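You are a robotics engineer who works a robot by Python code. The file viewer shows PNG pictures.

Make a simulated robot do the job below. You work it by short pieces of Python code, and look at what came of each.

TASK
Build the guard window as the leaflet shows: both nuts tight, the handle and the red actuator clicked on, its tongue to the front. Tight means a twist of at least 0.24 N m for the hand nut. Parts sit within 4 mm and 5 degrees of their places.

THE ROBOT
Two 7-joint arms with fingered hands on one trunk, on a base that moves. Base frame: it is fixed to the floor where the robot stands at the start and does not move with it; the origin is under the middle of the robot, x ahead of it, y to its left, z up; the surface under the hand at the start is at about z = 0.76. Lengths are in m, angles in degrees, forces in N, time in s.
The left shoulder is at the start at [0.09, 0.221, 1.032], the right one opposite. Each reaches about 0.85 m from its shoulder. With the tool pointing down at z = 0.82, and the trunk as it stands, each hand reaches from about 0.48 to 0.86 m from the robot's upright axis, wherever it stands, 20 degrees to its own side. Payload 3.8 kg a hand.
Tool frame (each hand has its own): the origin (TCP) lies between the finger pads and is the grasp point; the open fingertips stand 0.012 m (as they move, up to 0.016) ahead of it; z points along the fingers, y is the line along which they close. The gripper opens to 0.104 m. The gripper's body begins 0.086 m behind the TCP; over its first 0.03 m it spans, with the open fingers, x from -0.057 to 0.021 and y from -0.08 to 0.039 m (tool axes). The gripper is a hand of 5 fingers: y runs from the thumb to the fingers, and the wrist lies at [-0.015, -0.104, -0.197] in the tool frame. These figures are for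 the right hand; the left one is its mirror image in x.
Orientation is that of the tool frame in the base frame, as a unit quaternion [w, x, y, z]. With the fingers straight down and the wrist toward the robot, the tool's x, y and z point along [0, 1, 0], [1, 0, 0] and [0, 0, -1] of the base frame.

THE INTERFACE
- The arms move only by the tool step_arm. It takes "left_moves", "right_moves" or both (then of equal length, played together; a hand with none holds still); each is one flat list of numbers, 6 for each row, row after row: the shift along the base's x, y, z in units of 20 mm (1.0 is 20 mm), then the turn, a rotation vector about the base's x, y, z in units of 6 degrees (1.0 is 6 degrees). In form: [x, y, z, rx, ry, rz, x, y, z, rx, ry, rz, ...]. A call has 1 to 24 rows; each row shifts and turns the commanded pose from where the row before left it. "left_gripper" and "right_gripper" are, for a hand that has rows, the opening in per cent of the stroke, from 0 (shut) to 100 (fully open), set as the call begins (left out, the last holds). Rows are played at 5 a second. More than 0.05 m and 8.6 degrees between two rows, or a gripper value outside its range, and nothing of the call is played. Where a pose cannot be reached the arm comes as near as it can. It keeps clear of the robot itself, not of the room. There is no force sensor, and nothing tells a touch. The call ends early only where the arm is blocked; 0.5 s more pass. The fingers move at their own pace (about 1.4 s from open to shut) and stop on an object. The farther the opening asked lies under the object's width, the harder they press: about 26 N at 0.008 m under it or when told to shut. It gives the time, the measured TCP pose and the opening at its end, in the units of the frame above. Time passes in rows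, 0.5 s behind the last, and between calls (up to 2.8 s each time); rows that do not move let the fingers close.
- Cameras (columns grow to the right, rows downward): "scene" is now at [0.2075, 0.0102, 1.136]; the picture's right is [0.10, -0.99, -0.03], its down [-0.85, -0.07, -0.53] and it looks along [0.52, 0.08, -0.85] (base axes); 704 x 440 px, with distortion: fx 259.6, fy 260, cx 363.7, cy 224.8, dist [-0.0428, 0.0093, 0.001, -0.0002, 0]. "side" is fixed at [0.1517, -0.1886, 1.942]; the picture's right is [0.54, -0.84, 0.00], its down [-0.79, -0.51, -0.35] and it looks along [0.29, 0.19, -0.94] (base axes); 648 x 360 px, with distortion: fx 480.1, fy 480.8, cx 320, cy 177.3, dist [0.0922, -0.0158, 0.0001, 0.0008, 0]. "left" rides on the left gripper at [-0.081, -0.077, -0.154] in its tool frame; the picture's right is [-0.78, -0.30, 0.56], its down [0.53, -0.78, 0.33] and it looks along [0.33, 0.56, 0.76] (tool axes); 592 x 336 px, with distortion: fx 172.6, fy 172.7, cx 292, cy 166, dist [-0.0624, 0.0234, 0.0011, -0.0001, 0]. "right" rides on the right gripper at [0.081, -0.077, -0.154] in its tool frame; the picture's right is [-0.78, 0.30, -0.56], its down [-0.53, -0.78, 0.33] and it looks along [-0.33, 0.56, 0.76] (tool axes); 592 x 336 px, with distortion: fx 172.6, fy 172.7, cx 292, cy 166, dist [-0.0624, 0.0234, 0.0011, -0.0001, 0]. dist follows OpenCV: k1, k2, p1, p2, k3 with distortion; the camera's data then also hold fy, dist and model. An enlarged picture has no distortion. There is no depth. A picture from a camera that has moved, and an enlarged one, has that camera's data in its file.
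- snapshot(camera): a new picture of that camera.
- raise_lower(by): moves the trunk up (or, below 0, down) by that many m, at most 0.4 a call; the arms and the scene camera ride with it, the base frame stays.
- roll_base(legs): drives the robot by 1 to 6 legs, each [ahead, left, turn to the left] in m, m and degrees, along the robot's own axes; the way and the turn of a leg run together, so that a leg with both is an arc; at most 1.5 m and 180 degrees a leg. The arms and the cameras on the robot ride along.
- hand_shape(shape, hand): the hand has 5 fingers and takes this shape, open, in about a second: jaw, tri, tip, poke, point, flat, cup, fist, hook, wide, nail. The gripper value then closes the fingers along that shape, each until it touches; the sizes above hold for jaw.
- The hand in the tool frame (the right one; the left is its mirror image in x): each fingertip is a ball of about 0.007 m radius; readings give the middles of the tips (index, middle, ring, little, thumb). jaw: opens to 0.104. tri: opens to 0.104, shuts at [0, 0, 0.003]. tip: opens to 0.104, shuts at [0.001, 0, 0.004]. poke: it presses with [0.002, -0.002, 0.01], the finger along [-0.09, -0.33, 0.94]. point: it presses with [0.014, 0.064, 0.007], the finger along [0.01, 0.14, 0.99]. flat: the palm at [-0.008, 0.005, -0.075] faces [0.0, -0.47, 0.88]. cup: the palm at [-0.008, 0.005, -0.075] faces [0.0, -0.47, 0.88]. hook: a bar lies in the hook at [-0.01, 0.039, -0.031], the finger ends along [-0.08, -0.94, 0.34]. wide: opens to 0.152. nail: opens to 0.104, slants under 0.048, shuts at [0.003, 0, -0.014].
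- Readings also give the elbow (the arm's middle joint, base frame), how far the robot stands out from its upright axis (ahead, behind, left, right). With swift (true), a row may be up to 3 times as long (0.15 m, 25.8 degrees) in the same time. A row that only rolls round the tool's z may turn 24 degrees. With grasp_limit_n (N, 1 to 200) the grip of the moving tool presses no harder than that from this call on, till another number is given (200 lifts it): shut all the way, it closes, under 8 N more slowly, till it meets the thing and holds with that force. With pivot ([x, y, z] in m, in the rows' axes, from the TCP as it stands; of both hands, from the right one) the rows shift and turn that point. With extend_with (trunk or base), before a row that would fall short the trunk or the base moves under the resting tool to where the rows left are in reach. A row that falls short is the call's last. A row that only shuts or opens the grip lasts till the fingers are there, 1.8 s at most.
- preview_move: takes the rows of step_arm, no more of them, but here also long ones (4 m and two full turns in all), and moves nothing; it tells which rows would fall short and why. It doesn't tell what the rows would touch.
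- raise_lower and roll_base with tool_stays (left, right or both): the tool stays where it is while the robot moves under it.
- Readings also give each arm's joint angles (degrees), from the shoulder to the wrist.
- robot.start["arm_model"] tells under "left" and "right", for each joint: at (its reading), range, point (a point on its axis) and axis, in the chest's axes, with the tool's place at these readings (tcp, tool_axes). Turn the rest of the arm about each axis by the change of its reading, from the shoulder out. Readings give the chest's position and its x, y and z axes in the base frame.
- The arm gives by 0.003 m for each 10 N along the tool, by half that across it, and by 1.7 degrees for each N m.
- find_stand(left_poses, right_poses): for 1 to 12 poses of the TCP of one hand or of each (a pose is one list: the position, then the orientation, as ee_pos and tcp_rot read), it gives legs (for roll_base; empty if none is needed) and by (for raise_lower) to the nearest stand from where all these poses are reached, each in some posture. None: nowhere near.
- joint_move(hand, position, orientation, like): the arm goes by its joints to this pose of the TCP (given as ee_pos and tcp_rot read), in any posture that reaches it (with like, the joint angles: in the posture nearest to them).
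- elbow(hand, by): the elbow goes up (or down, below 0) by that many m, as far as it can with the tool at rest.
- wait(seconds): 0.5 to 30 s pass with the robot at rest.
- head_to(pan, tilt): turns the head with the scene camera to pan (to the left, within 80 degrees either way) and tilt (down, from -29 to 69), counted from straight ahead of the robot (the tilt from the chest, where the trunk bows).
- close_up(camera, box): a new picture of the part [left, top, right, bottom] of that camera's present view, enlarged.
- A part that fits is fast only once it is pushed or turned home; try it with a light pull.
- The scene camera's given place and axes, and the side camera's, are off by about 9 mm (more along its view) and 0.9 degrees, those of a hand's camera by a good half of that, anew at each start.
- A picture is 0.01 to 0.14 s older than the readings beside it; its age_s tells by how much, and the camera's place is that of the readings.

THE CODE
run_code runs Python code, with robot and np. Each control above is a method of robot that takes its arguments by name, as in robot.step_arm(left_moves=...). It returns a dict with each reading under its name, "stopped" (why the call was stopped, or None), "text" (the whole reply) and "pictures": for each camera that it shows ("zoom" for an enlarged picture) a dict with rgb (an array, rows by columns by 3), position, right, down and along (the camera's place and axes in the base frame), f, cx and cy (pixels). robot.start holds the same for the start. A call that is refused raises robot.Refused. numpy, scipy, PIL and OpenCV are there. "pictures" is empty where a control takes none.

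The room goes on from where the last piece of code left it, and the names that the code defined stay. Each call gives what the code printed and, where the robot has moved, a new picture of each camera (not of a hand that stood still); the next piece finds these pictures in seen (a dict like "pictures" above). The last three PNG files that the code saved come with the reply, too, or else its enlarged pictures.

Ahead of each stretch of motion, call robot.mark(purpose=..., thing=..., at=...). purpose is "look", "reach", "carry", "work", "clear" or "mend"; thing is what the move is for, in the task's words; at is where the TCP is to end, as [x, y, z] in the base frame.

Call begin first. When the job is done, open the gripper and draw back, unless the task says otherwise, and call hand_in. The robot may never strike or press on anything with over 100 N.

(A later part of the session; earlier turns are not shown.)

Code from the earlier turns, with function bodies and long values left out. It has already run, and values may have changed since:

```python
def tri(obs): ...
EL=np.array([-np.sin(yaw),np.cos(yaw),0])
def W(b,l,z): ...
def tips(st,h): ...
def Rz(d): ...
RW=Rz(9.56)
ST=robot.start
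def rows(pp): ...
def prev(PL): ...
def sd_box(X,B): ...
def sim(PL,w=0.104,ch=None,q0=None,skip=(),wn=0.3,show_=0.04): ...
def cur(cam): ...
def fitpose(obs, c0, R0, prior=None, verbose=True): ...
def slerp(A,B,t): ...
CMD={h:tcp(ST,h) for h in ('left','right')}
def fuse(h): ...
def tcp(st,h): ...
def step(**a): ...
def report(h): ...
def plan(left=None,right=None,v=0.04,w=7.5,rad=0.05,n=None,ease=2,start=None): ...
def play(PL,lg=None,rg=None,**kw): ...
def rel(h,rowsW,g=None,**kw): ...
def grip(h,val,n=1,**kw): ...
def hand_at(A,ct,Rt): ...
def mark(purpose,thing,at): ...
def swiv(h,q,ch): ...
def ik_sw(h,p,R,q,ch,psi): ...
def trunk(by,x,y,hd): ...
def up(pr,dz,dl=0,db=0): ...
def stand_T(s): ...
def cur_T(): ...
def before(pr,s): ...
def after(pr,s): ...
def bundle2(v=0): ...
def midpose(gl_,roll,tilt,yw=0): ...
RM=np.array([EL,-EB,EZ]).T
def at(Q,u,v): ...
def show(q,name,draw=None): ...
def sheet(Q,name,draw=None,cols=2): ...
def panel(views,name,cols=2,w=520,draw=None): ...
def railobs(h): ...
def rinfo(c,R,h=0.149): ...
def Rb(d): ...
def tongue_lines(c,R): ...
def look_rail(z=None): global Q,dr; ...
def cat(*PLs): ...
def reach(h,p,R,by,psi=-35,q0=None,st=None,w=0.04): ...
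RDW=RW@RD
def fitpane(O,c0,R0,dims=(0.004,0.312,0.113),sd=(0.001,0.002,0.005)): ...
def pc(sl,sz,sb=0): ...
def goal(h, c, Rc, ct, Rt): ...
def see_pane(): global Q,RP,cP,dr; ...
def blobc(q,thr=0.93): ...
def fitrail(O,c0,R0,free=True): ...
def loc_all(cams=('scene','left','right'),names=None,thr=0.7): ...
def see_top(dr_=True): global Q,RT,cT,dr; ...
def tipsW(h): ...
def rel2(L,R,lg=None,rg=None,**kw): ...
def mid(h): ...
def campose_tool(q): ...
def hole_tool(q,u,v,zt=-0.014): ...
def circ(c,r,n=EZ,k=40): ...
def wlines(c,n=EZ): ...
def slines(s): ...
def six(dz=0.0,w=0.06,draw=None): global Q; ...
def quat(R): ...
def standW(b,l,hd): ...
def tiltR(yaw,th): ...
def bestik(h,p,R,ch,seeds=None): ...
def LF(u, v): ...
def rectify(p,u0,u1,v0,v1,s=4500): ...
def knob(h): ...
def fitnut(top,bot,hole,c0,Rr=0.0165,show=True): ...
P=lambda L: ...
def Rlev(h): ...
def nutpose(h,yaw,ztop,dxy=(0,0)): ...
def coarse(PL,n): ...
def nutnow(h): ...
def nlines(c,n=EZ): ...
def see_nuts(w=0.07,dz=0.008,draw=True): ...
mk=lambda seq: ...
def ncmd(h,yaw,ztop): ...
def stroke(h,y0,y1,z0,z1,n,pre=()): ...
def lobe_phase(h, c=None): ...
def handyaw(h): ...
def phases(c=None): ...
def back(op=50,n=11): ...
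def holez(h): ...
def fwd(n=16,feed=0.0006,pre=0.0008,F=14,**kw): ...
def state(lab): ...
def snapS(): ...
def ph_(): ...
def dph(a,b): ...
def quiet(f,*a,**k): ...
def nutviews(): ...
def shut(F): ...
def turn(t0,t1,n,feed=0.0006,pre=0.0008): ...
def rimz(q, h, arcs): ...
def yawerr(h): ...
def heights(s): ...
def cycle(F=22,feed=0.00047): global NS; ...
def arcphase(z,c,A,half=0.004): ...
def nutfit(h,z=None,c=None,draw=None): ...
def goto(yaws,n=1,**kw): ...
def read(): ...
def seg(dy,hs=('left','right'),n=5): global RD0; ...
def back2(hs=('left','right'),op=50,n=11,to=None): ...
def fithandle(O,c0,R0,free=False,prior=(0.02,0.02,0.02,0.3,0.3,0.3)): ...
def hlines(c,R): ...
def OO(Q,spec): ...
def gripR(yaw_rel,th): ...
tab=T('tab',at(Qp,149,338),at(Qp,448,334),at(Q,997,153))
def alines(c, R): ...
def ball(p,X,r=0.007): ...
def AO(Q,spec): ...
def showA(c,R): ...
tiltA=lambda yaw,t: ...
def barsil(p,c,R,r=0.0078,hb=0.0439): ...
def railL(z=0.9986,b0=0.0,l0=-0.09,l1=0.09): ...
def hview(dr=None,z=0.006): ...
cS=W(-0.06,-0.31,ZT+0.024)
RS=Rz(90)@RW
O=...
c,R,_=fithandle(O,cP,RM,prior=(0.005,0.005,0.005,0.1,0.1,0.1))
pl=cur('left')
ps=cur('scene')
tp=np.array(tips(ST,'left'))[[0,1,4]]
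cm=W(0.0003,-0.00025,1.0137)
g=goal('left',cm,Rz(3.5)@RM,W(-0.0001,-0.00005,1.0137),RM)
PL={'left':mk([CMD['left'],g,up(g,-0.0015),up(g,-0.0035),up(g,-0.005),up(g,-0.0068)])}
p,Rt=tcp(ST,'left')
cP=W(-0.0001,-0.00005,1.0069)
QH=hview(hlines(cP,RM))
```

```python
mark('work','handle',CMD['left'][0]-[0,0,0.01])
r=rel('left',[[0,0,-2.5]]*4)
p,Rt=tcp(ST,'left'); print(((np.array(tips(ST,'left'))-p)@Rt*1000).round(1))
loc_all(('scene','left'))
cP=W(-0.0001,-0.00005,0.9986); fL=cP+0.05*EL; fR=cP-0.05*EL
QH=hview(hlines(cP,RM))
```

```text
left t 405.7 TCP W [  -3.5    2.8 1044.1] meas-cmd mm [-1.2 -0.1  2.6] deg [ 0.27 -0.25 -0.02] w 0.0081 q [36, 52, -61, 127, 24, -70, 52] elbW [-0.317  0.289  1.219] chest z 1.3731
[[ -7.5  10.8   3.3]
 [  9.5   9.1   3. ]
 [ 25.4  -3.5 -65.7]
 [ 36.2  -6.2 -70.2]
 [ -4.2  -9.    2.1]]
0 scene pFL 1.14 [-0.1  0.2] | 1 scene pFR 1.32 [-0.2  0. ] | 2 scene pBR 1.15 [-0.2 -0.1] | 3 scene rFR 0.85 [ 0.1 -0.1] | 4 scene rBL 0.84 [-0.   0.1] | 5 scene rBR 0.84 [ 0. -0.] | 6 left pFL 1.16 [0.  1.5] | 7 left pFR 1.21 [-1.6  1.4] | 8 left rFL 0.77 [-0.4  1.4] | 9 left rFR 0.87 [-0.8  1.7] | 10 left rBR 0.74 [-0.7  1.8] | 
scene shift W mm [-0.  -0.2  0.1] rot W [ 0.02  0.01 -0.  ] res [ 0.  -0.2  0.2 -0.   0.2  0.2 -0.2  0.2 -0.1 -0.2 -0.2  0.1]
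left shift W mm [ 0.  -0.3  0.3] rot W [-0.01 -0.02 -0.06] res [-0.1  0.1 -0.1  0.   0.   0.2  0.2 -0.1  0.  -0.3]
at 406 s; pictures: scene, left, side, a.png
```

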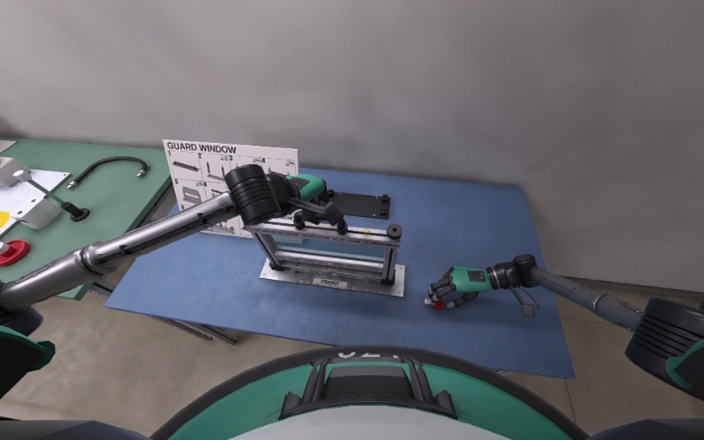

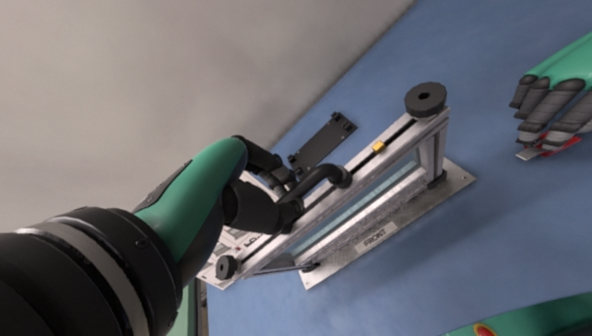

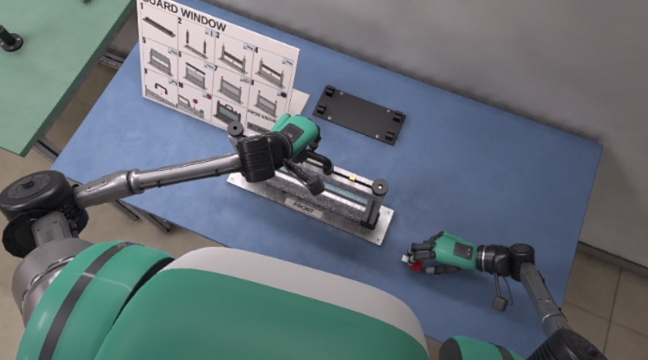

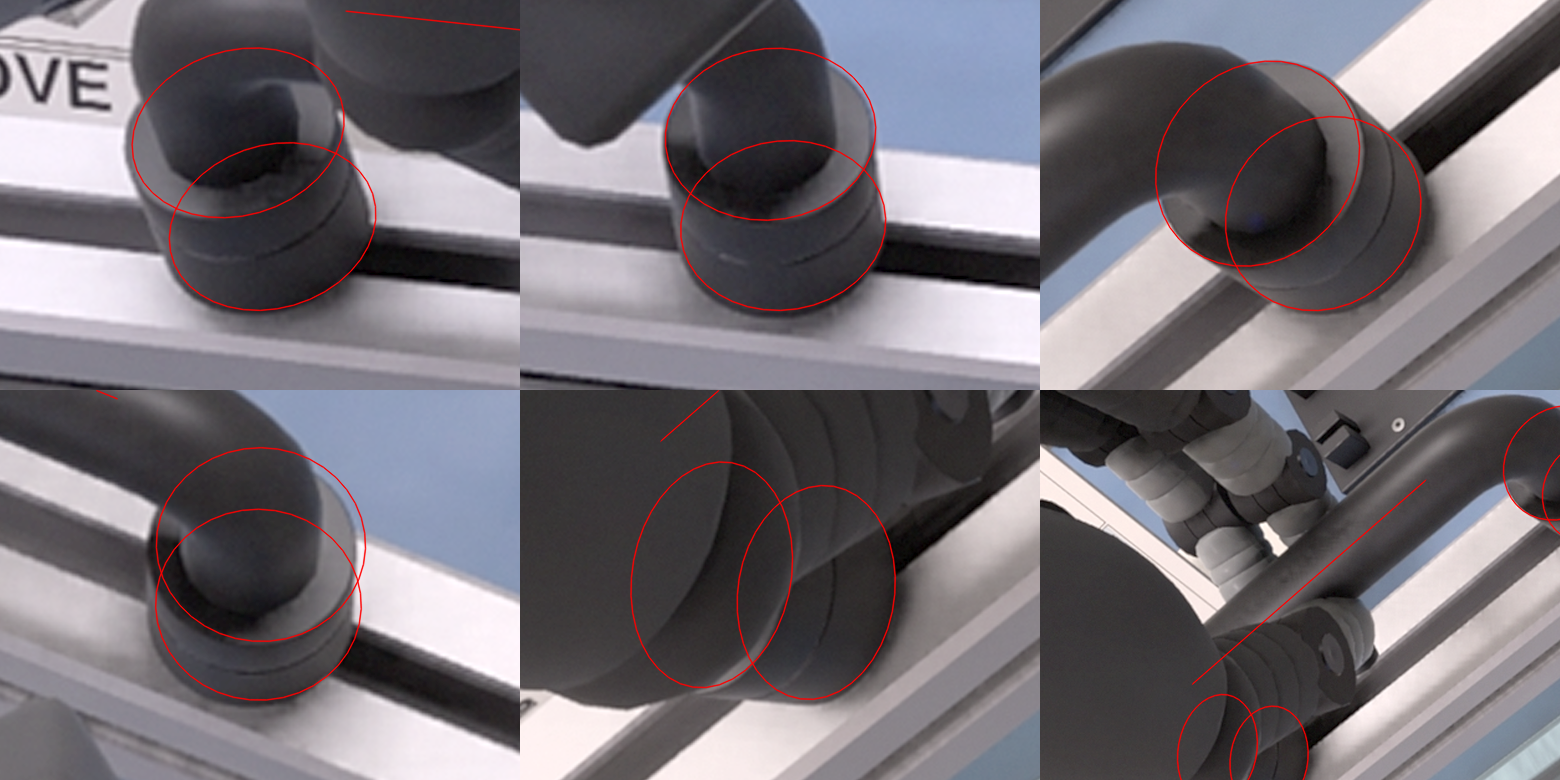

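```python
r=rel('left',[[0,0,0],[0,0,-2],[0,0,-2.5],[0,0,-2.5],[0,0,0]],g=0,grasp_limit_n=25)
p,Rt=tcp(ST,'left'); print(((np.array(tips(ST,'left'))-p)@Rt*1000).round(1))
loc_all(('scene','left'))
QH=hview(hlines(cP,RM))
```

```text
left t 407.2 TCP W [  -1.7    2.8 1039.2] meas-cmd mm [ 0.6 -0.1  4.7] deg [-0.   -0.25 -0.3 ] w 0.0052 q [36, 52, -61, 126, 24, -69, 51] elbW [-0.317  0.288  1.221] chest z 1.3742
[[ -5.6  10.6   2.5]
 [  7.4   7.9   2.6]
 [ 25.4  -3.5 -65.7]
 [ 36.3  -5.7 -71.7]
 [ -4.   -5.3   0.4]]
0 scene pFL 1.14 [0.5 0.2] | 1 scene pFR 1.29 [ 0.1 -0. ] | 2 scene pBR 1.19 [ 0.1 -0.2] | 3 scene rFR 0.84 [ 0.5 -0.1] | 4 scene rBL 0.86 [0.3 0.3] | 5 scene rBR 0.84 [ 0.5 -0. ] | 6 left pFL 1.17 [-0.6 -7.3] | 7 left pFR 1.21 [-8.  -5.2] | 8 left rFL 0.74 [-1.4 -3.3] | 9 left rFR 0.89 [-2.4 -2.8] | 10 left rBR 0.73 [-2.1 -2.5] | 
scene shift W mm [-0.  -0.2  0.2] rot W [0.03 0.   0.  ] res [-0.  -0.3  0.3 -0.1  0.3  0.3 -0.3  0.2  0.1 -0.3 -0.3  0.1]
left shift W mm [-1.7  0.   0.9] rot W [ 0.04  0.12 -0.01] res [-0.2  0.3  0.   0.1  0.1 -0.2  0.1 -0.1]
at 407 s; pictures: scene, left, side, a.png
```

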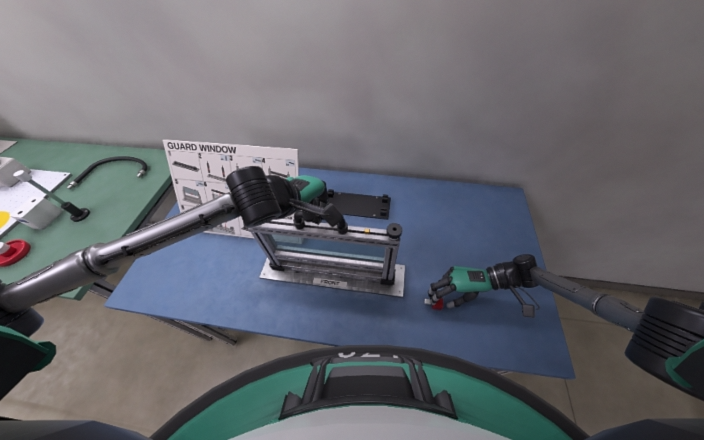

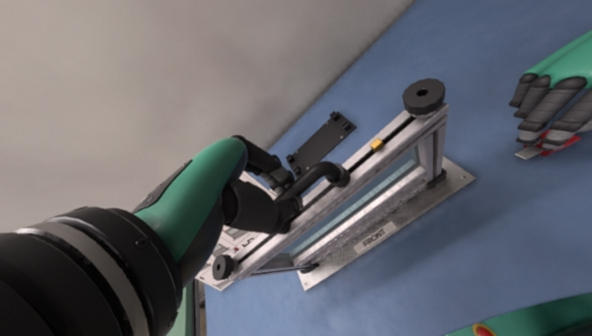

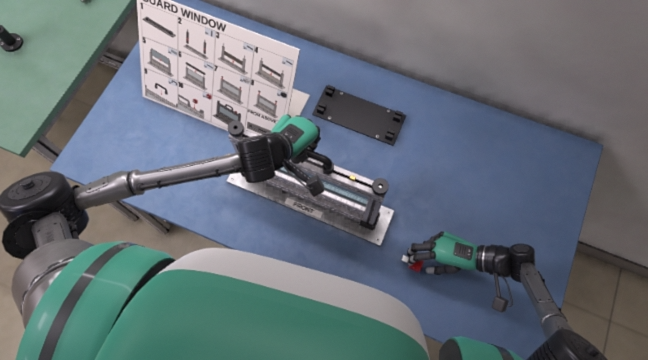

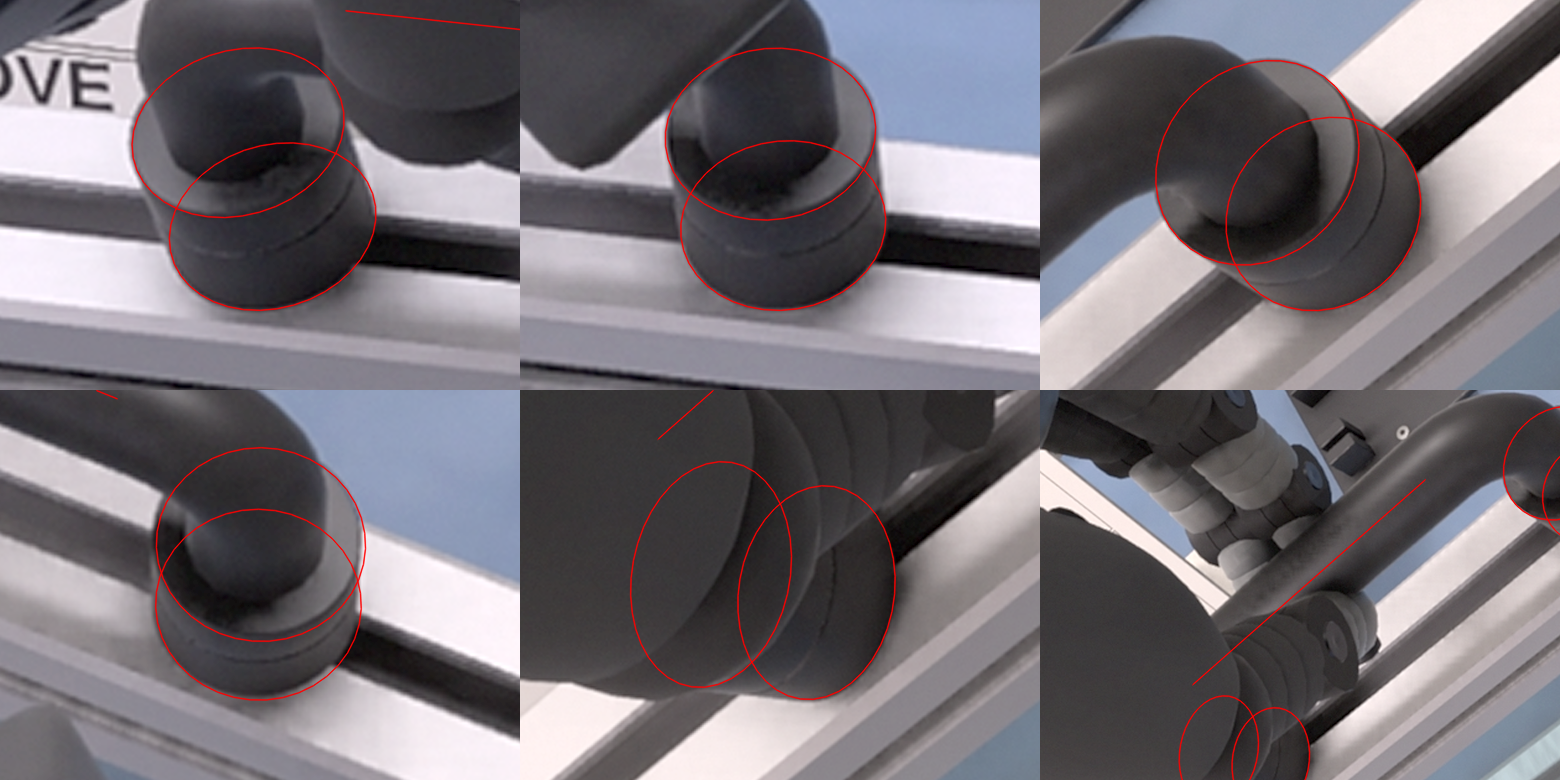

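```python
r=rel('left',[[0,0,3],[0,0,3],[0,0,2.5]])
p,Rt=tcp(ST,'left'); print(((np.array(tips(ST,'left'))-p)@Rt*1000).round(1))
loc_all(('scene','left'))
QH=hview(hlines(cP,RM))
```

```text
left t 408.2 TCP W [  -2.1    4.1 1041.9] meas-cmd mm [ 0.2  1.2 -1. ] deg [ 0.12  0.3  -0.11] w 0.0036 q [36, 52, -60, 126, 24, -70, 51] elbW [-0.316  0.288  1.221] chest z 1.3739
[[ -6.8   8.4   3.3]
 [  5.9   6.3   3.6]
 [ 25.4  -3.5 -65.7]
 [ 36.3  -5.7 -71.7]
 [ -4.5  -4.6   0.8]]
0 scene pFL 1.19 [0.5 0.1] | 1 scene pFR 1.33 [ 0.1 -0.2] | 2 scene pBR 1.17 [ 0.1 -0.3] | 3 scene rFR 0.84 [ 0.4 -0.2] | 4 scene rBL 0.86 [0.3 0.1] | 5 scene rBR 0.84 [ 0.3 -0.1] | 6 left pFL 1.14 [ 0.1 -1.8] | 7 left pFR 1.21 [-2.6 -1. ] | 8 left rFR 0.85 [-1.  -0.6] | 9 left rBR 0.73 [-0.8 -0.5] | 
scene shift W mm [-0.1 -0.2  0.2] rot W [0.02 0.01 0.  ] res [ 0.  -0.2  0.2 -0.   0.3  0.3 -0.3  0.1 -0.1 -0.2 -0.2  0.1]
left shift W mm [-0.2 -0.2  0.4] rot W [ 0.02  0.06 -0.01] res [-0.3  0.2 -0.  -0.2  0.3  0.1  0.1  0.1]
at 408 s; pictures: scene, side, a.png
```

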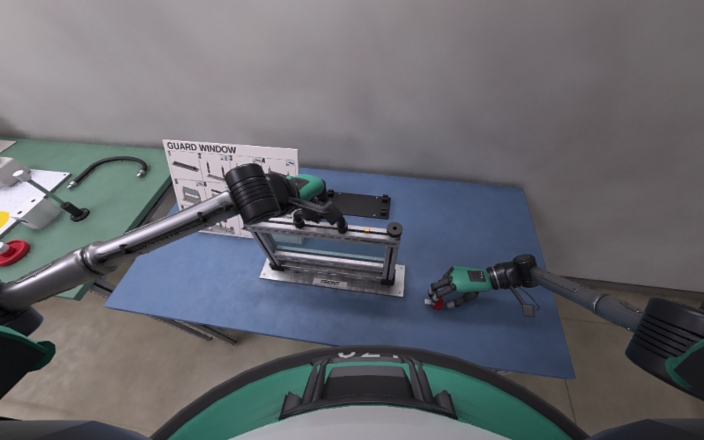

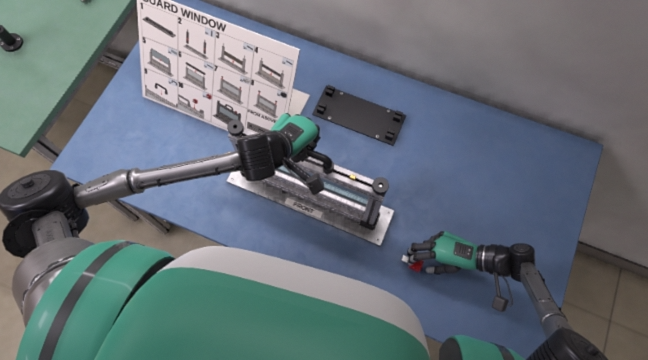

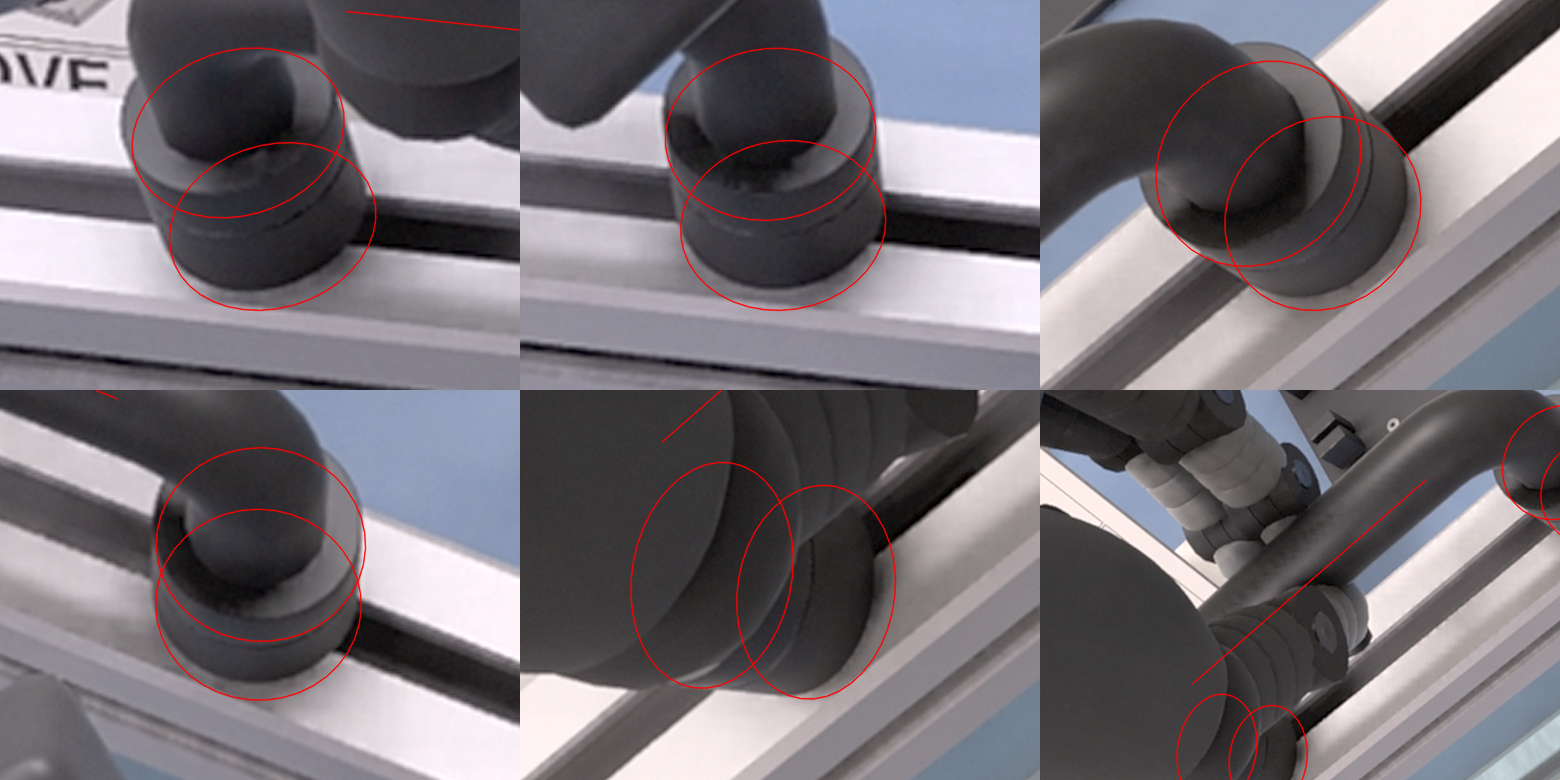

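```python
p,Rt=tcp(ST,'right')
Q=panel([('scene',p-0.025*Rt[:,2],0.16),('side',p-0.025*Rt[:,2],0.16)],'a.png',2,780,draw=None)
```

```text
at 408 s; pictures: a.png
```

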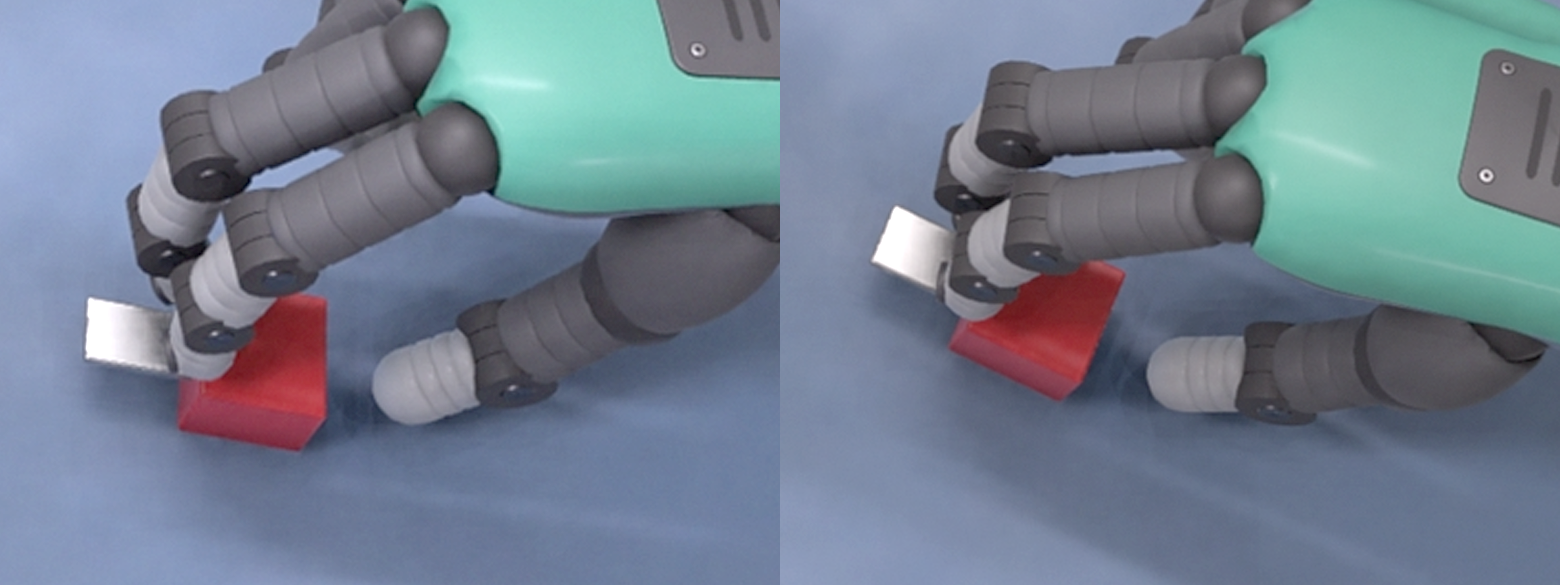

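```python
Qr=panel([('right',p-0.02*Rt[:,2],0.13)],'a.png',1,900,draw=None)
for n,a,b in [('idxDIP',(210,335),(981,291)),('idxPIP',(281,276),(1041,257)),('midPIP',(208,178),(1017,149)),('midDIP',(165,257),(965,200)),('thIP',(512,391),(1276,410))]:
    X,e=tri([at(Q,*a),at(Q,*b)]); print(n,((X-p)@Rt*1000).round(1),e)
Qa=panel([('right',cS,0.08),('scene',cS,0.08),('side',cS,0.08)],'b.png',2,700,draw=None)
```

```text
idxDIP [12.1 32.5 -6.6] [0.76, 0.76]
idxPIP [ 18.   41.2 -38.3] [0.23, 0.23]
midPIP [ -6.2  48.  -30.4] [0.43, 0.43]
midDIP [-5.5 39.7 -4.3] [0.18, 0.18]
thIP [  2.6 -41.  -12.8] [0.07, 0.07]
at 408 s; pictures: a.png, b.png
```

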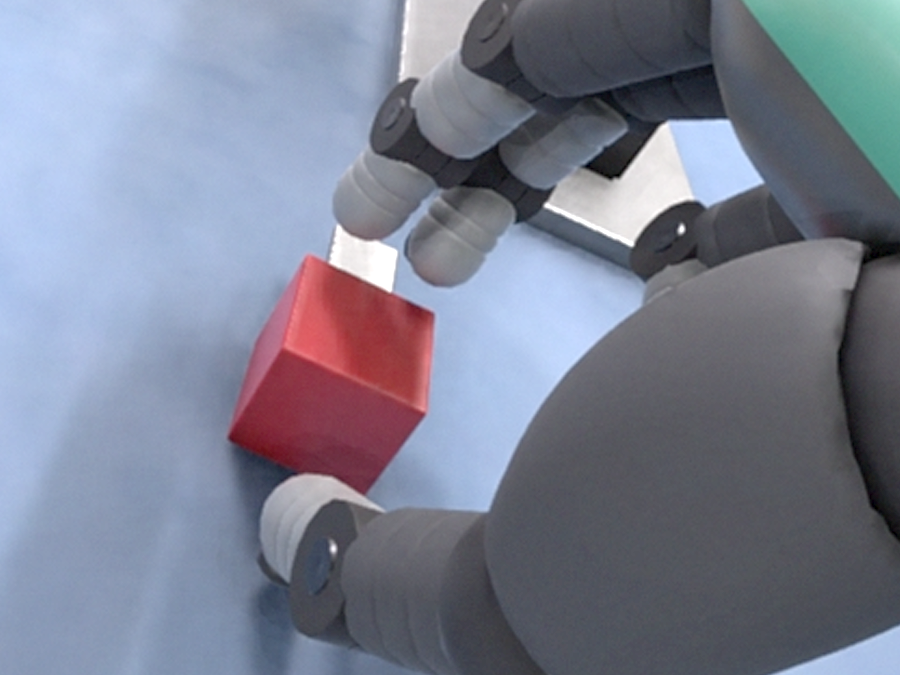

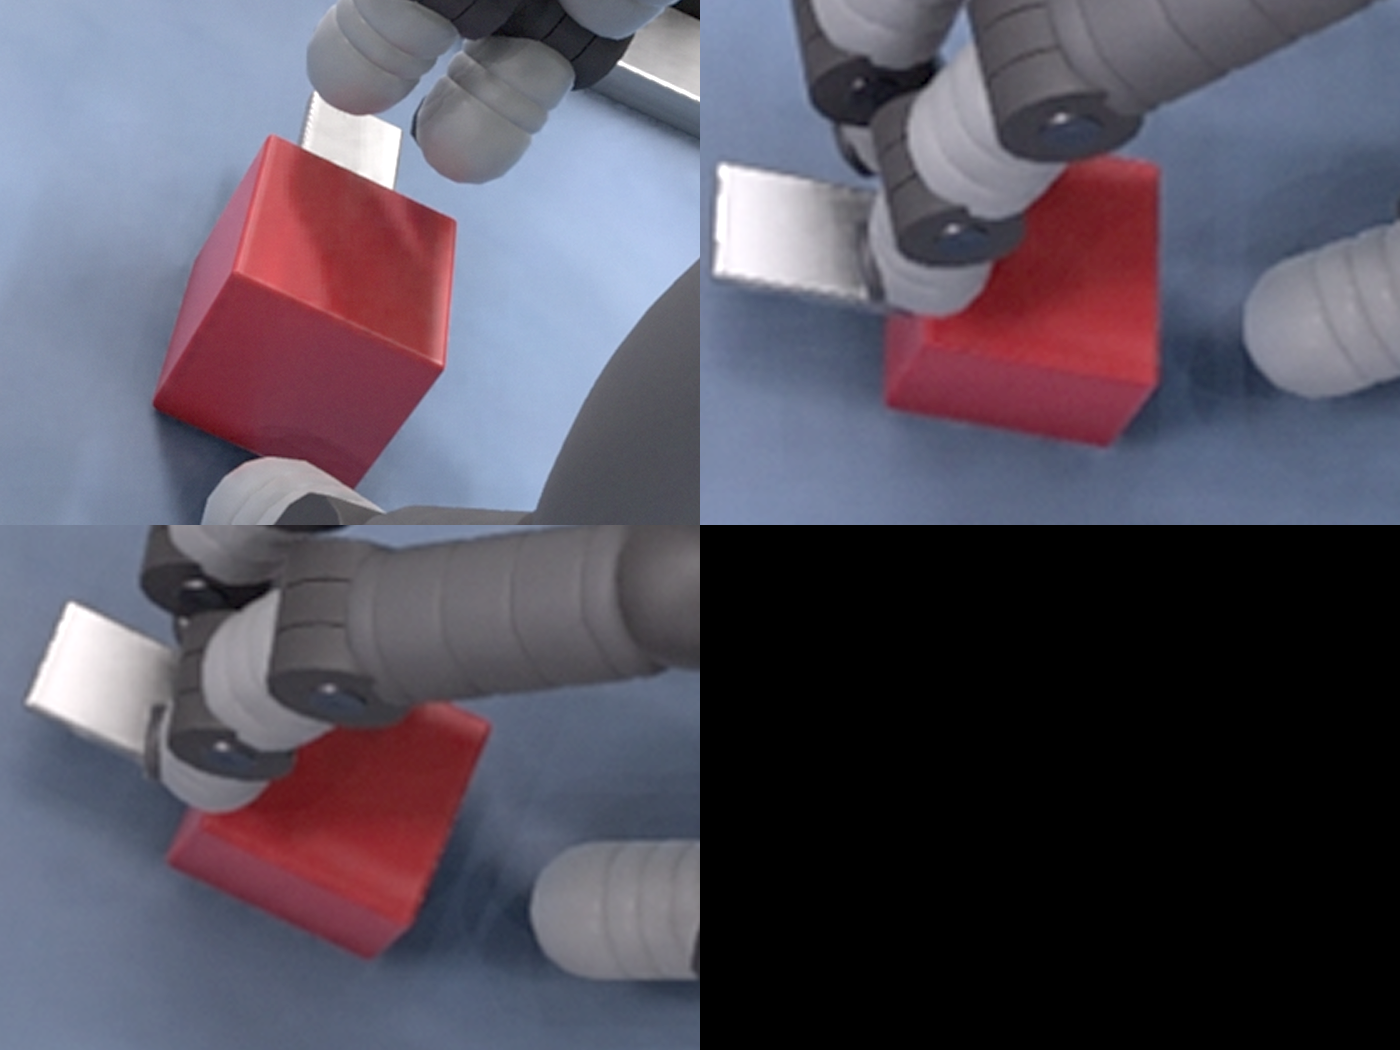

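```python
o1=AO(Qa,[('FLT',(270,133)),('FRT',(457,220)),('BLT',(234,273)),('BRT',(445,367)),('BLB',(152,404)),('FLB',(194,262))])
o2=AO(Qa,[('BLT',(1157,385)),('BRT',(1160,167)),('BLB',(1110,447)),('FLB',(885,405)),('FLT',(922,345)),('BLT',(412,921)),('BRT',(492,724)),('BLB',(372,960)),('FLB',(166,863))])
for o in (o1,o2,o1+o2):
    c,R=fitpose(o,cS,RS); showA(c,R)
c,R=fitpose(o2,cS,RS,prior=(1,1,1e-5,1e-5,1e-5,1)); showA(c,R); cA3,RA3=c,R
RG=Rz(-90)@RA3@RW.T@RDW
pG=cA3+[0,0,-0.0035]
pl0,Rl0=CMD['left']; pr0,Rr0=CMD['right']
PL=plan(right=[(pr0+[0,0,0.022],slerp(Rr0,RG,0.15)),(pG+[0,0,0.036],slerp(Rr0,RG,0.6)),(pG+[0,0,0.032],slerp(Rr0,RG,0.95)),(pG+[0,0,0.016],RG)],v=0.03,w=7.5,rad=0.01)
n=len(PL['right'][0])-1
PLl=plan(left=[(pl0+[0,0,0.045],Rl0),(W(-0.03,0.08,1.11),Rl0),(W(-0.07,0.26,1.11),RDW)],n=n-3,rad=0.03,start={'left':(pl0-[0,0,0.0015],Rl0)})
PL['left']=cat({'left':mk([CMD['left']]+[(pl0-[0,0,0.0015],Rl0)]*3)},PLl)['left']
print(n,{h:(np.abs(np.linalg.norm(rows(PL[h])[:,:3],axis=1)).max()*20,np.linalg.norm(rows(PL[h])[:,3:],axis=1).max()*6) for h in PL})
sim(PL,0.042,wn=0.0,show_=0.05); prev(PL)
# fingertip clearance to the cube along the way
Bx=(cA3-[0,0,0.012],RA3,np.array([0.0128,0.0128,0.012])); Bt=(cA3+RA3@[0.024,0,-0.0087],RA3,np.array([0.0112,0.007,0.0016]))
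pts=np.array([[0.008,0.029,0.004],[-0.009,0.029,0.004],[0,-0.029,0.003],[0,-0.043,-0.013]])
print([round(float(min(sd_box(p_+pts@R_.T,Bx).min(),sd_box(p_+pts@R_.T,Bt).min())-0.007)*1000,1) for p_,R_ in zip(PL['right'][0],PL['right'][1].as_matrix())])
```

```text
d mm [-0.3791  3.5219 -0.1898] deg [ 0.2394  0.3337 -2.397 ] res mm [0.2 0.1 0.2 0.1 0.3 0.1]
top W [ -59.8 -306.5  783.5] bottom W [ -59.9 -306.3  759.5] yaw 87.6 tongue up 0.3 left side up 0.3
d mm [ 1.2931  0.8306 -1.0775] deg [-0.4784 -0.8974 -2.6098] res mm [0.3 0.4 0.3 0.2 0.4 0.6 0.2 0.1 0.3]
top W [ -58.6 -309.4  782.6] bottom W [ -58.3 -309.7  758.6] yaw 87.4 tongue up -0.6 left side up -0.8
d mm [-0.1571  1.1973  2.0888] deg [-0.2775 -0.4919 -2.3731] res mm [0.6 0.8 0.5 0.9 1.  0.7 0.  0.2 0.3 0.6 0.4 1.2 0.5 0.7 0.8]
top W [ -60.  -308.8  785.8] bottom W [ -59.8 -308.9  761.8] yaw 87.6 tongue up -0.3 left side up -0.4
d mm [ 1.0822  0.8835 -0.    ] deg [-0.     -0.     -2.5197] res mm [0.4 0.5 0.3 0.3 0.7 0.5 0.2 0.3 0.2]
top W [ -58.8 -309.3  783.7] bottom W [ -58.8 -309.3  759.7] yaw 87.5 tongue up -0.0 left side up -0.0
15 {'right': (np.float64(10.565288817211492), np.float64(7.45702649428081)), 'left': (np.float64(30.96968264828048), np.float64(1.6278347405734075))}
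right n 15 ikerr 0.0052 qend [ -19.   30.  -29.  104.  162.   49. -119.] margin [46. 53. 60. 36.  0. 45. 52.] {'table': (np.float64(0.001), 'hand', 0)}
left n 15 ikerr 0.0 qend [ 32. 105. -51. 127.  69. -34.  32.] margin [ 98.  42.  86.   8.  95.  41. 121.] {'toprail': (np.float64(0.031), 'hand', 3), 'handle2': (np.float64(0.006), 'hand', 4)}
15 rows; every row is in reach
left fingertips at the last pose, as now bent (base frame): [[0.369, 0.294, 1.109], [0.364, 0.306, 1.109], [0.351, 0.323, 1.177], [0.348, 0.334, 1.183], [0.355, 0.294, 1.111]]
right fingertips at the last pose, as now bent (base frame): [[0.493, -0.249, 0.794], [0.495, -0.266, 0.794], [0.463, -0.286, 0.854], [0.464, -0.297, 0.86], [0.44, -0.263, 0.795]]
[5.0, 7.6, 13.2, 15.9, 15.9, 15.9, 16.4, 17.6, 19.4, 21.4, 22.0, 22.6, 22.9, 22.6, 16.2, 11.3]
at 408 s; pictures: scene, side
```

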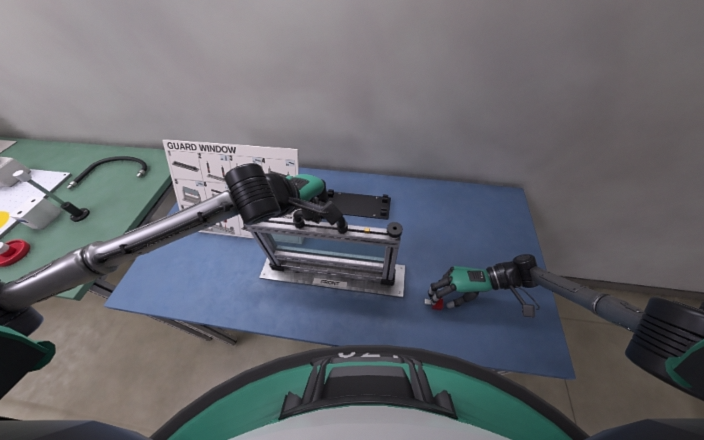

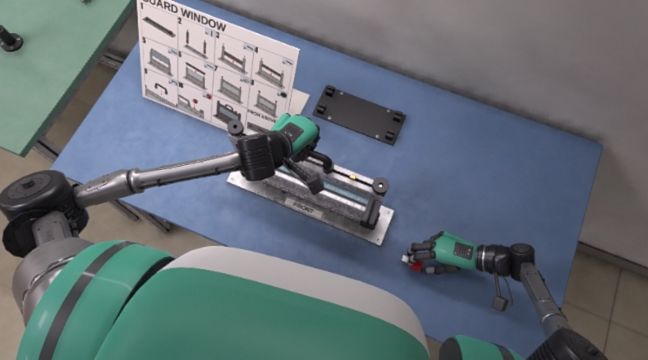

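```python
PLl=plan(left=[(pl0+[0,0,0.045],Rl0),(W(-0.015,0.08,1.11),Rl0),(W(-0.03,0.27,1.11),RDW)],n=n-3,rad=0.03,start={'left':(pl0-[0,0,0.0015],Rl0)})
PL['left']=cat({'left':mk([CMD['left']]+[(pl0-[0,0,0.0015],Rl0)]*3)},PLl)['left']
mark('reach','red actuator',pG)
r=play(PL,lg=38,rg=40); print(r['stopped'])
loc_all(); print(tipsW('right').round(1))
Qa=panel([('right',cA3,0.09),('scene',cA3,0.09),('side',cA3,0.09)],'b.png',2,700,draw=alines(cA3,RA3))
QH=panel([('scene',fL+[0,0,0.006],0.06),('scene',fR+[0,0,0.006],0.06),('left',fL+[0,0,0.006],0.06),('side',fL+[0,0,0.006],0.06),('side',fR+[0,0,0.006],0.06),('left',fR+[0,0,0.006],0.06)],'a.png',3,520,draw=hlines(cP,RM)+railL())
```

```text
right t 412.8 TCP W [ -59.2 -309.6  796.8] meas-cmd mm [-0.4 -0.3  0.7] deg [-0.15 -0.51  0.34] w 0.041 q [-28, 3, -7, 104, -18, -41, 28] elbW [-0.464 -0.407  1.104] chest z 1.3745
left t 412.8 TCP W [ -30.6  270.3 1111.8] meas-cmd mm [-0.6  0.3  1.8] deg [ 0.15  0.07 -0.14] w 0.0405 q [34, 96, -48, 119, 72, -41, 26] elbW [-0.448  0.354  1.394] chest z 1.3745
None
0 scene pFL 1.13 [0.5 0.1] | 1 scene pFR 1.31 [ 0.2 -0.1] | 2 scene pBR 1.15 [ 0.2 -0.3] | 3 scene rFL 0.89 [ 0.4 -0.1] | 4 scene rFR 0.78 [ 0.5 -0.2] | 5 scene rBL 0.82 [0.4 0. ] | 6 scene rBR 0.84 [ 0.5 -0.1] | 7 left pFL 1.16 [-1.2  0.2] | 8 left pBL 1.11 [-1.2  0.2] | 9 left rFL 0.82 [-1.4  1. ] | 10 left rFR 0.93 [-2.2  1.2] | 11 left rBL 0.73 [-1.1  1.1] | 12 left rBR 0.81 [-2.   1.3] | 13 right pFR 1.36 [2.1 3.8] | 14 right pBR 1.16 [0.4 3.4] | 
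scene shift W mm [ 0.  -0.1  0.1] rot W [0.02 0.01 0.01] res [-0.  -0.3  0.2 -0.1  0.2  0.3  0.   0.1 -0.3  0.1 -0.  -0.2 -0.2  0. ]
left shift W mm [-0.3 -0.2  0.3] rot W [-0.02 -0.01 -0.04] res [-0.1 -0.   0.1  0.2 -0.  -0.2  0.   0.1 -0.3 -0.2  0.2  0. ]
right shift W mm [0.  0.5 0.6] rot W [ 0.02 -0.01 -0.05] res [-0.3 -0.1  0.4  0.1]
[[ -30.5 -302.8  793.1]
 [ -31.6 -319.3  794.2]
 [ -67.5 -333.8  853.1]
 [ -68.7 -344.9  858.6]
 [ -87.9 -308.4  793.3]]
at 413 s; pictures: scene, right, left, side, b.png, a.png
```

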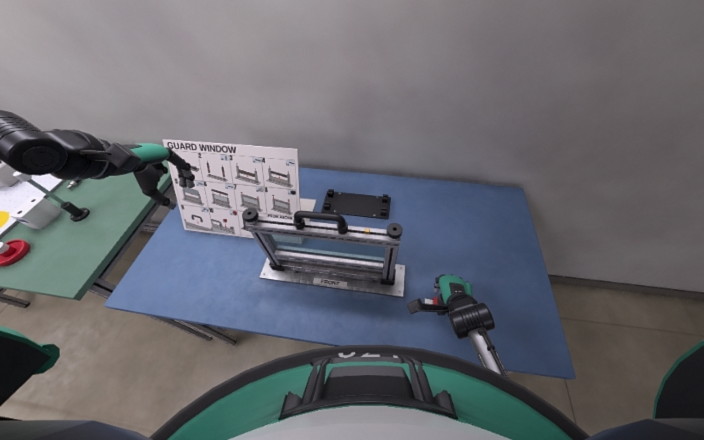

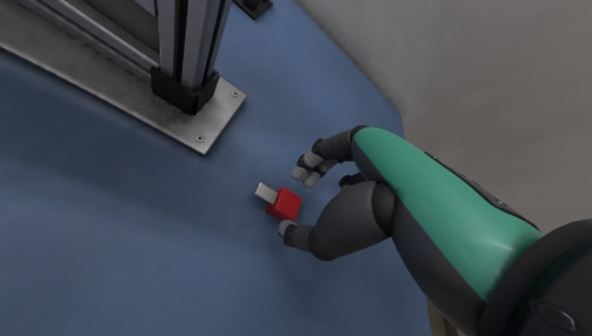

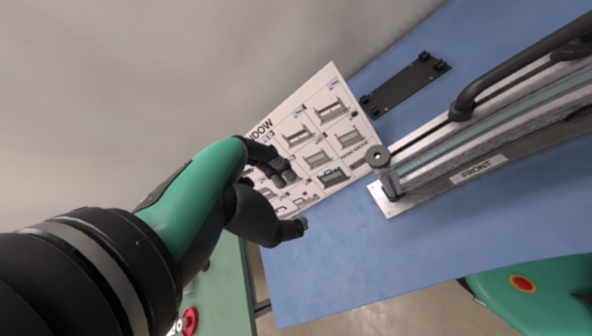

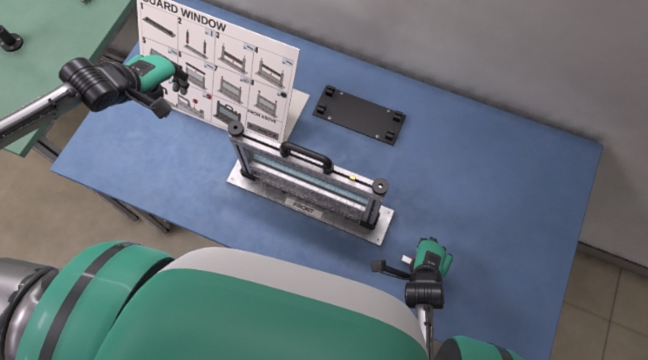

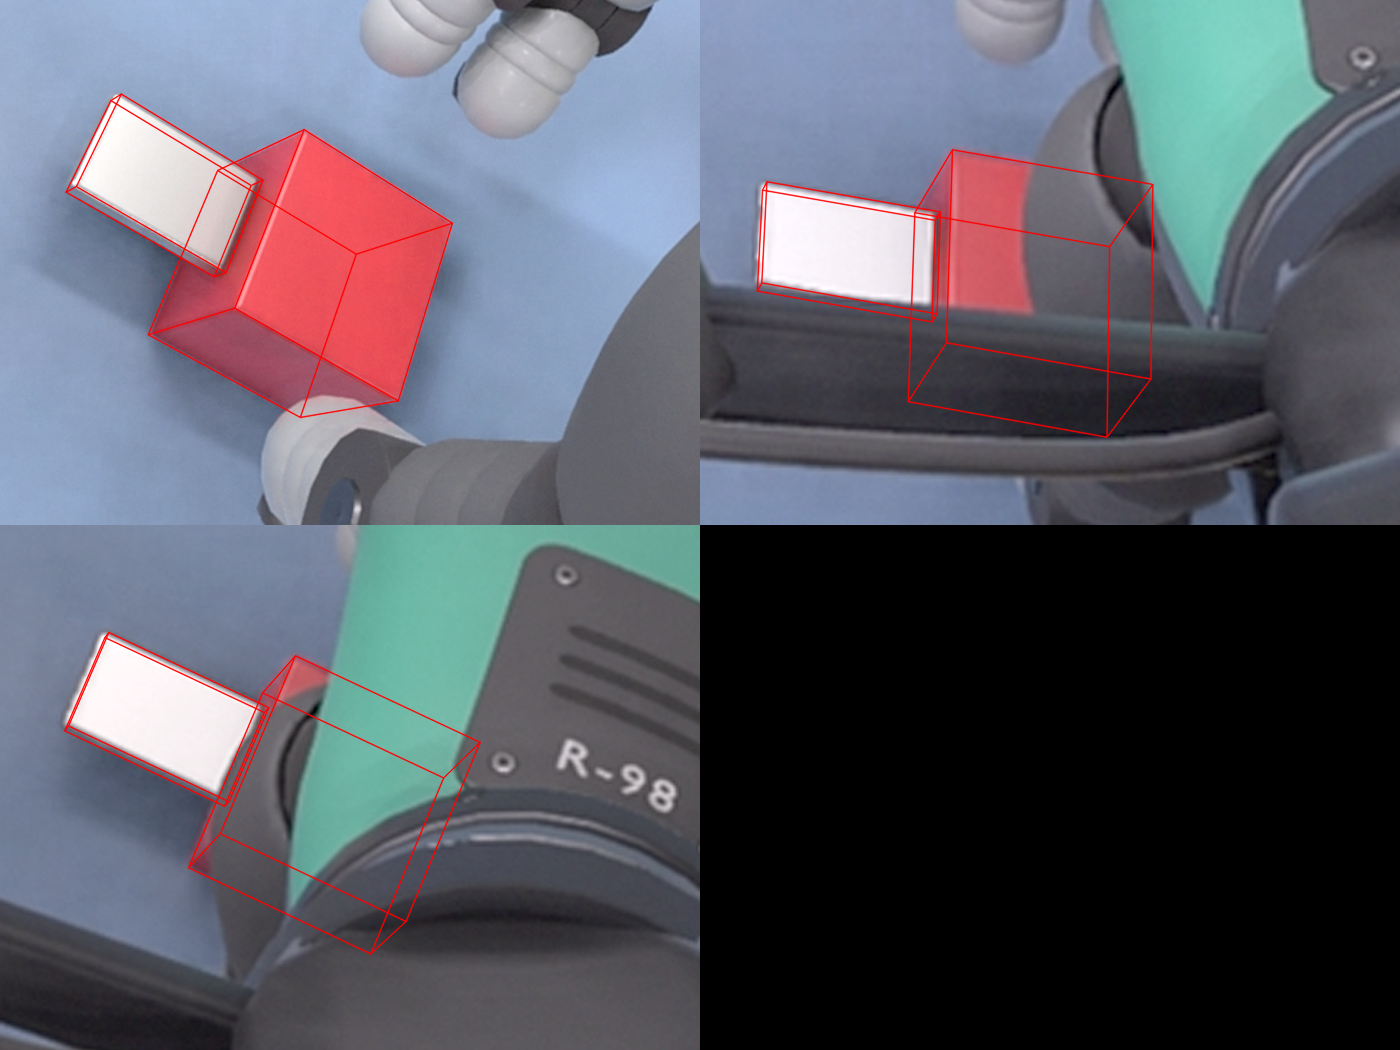

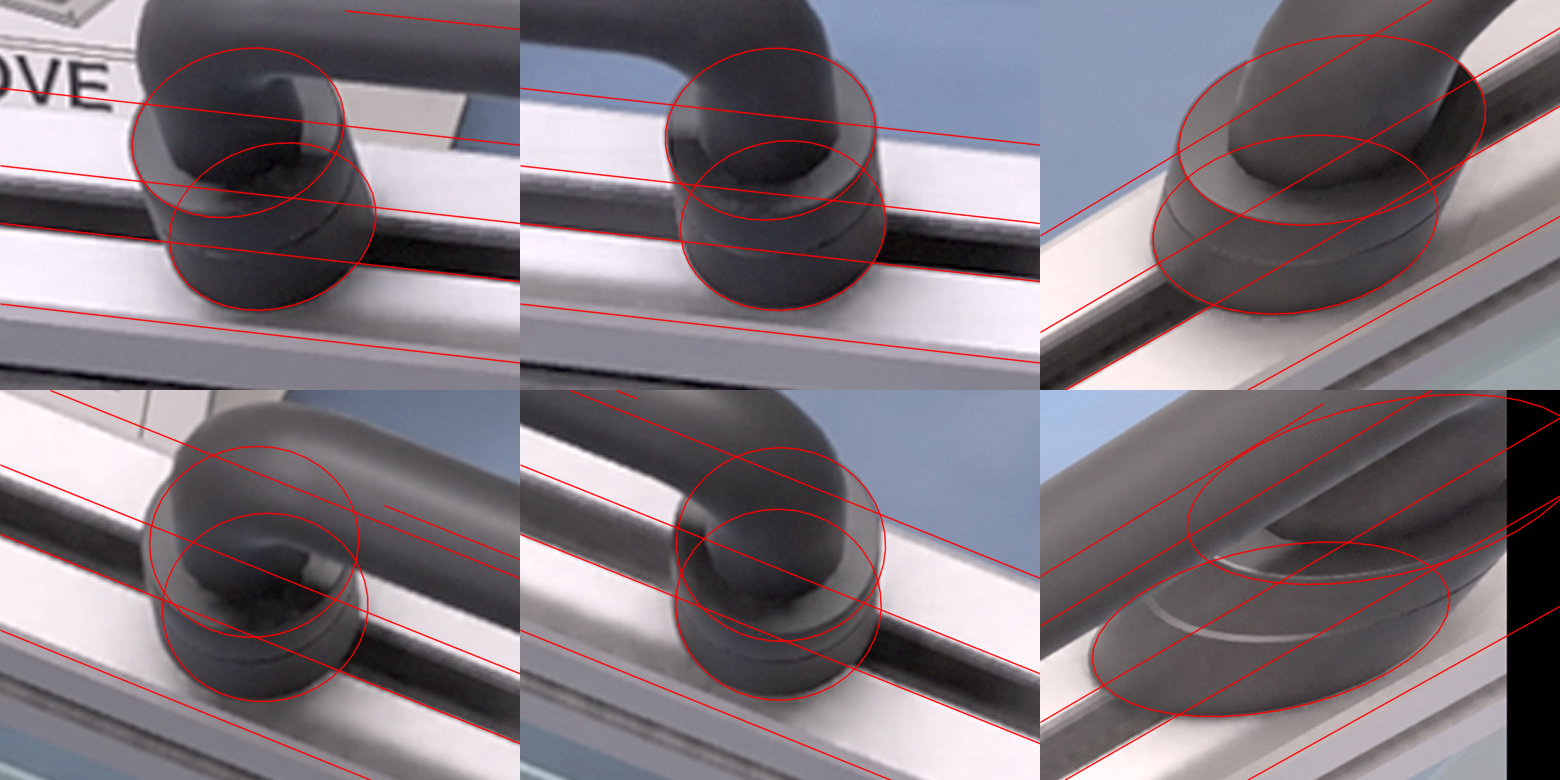

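```python
Qt=panel([('scene',tab,0.035),('side',tab,0.035)],'a.png',2,700,draw=railL(l0=-0.13,l1=-0.08))
RGT=Rz(90)@RDW; pT=W(-0.0001,-0.105,1.0226-0.0038)
PLc=plan(right=[(pG,RG),(pG+[0,0,0.06],RG),(W(-0.055,-0.30,1.0),Rz(50)@RDW),(W(-0.04,-0.23,1.085),Rz(78)@RDW),(W(-0.005,-0.115,1.08),RGT),(pT+[0,0,0.02],RGT)],v=0.035,w=7.5,rad=0.04)
sim(PLc,0.026,wn=0.0,show_=0.05); prev(PLc)
```

```text
right n 19 ikerr 0.0 qend [ 29.  24. -40. 104.  60. -79. -34.] margin [ 36.  26. 107.  11.  98.  31. 138.] {'table': (np.float64(0.013), 'hand', 1), 'studR': (np.float64(0.031), 'hand', 19), 'toprail': (np.float64(0.026), 'hand', 19), 'nutR': (np.float64(0.016), 'hand', 19), 'handle2': (np.float64(0.01), 'hand', 19)}
19 rows; every row is in reach
right fingertips at the last pose, as now bent (base frame): [[0.479, -0.022, 1.036], [0.496, -0.019, 1.036], [0.517, -0.052, 1.096], [0.528, -0.051, 1.102], [0.496, -0.077, 1.037]]
at 413 s; pictures: scene, side, a.png
```

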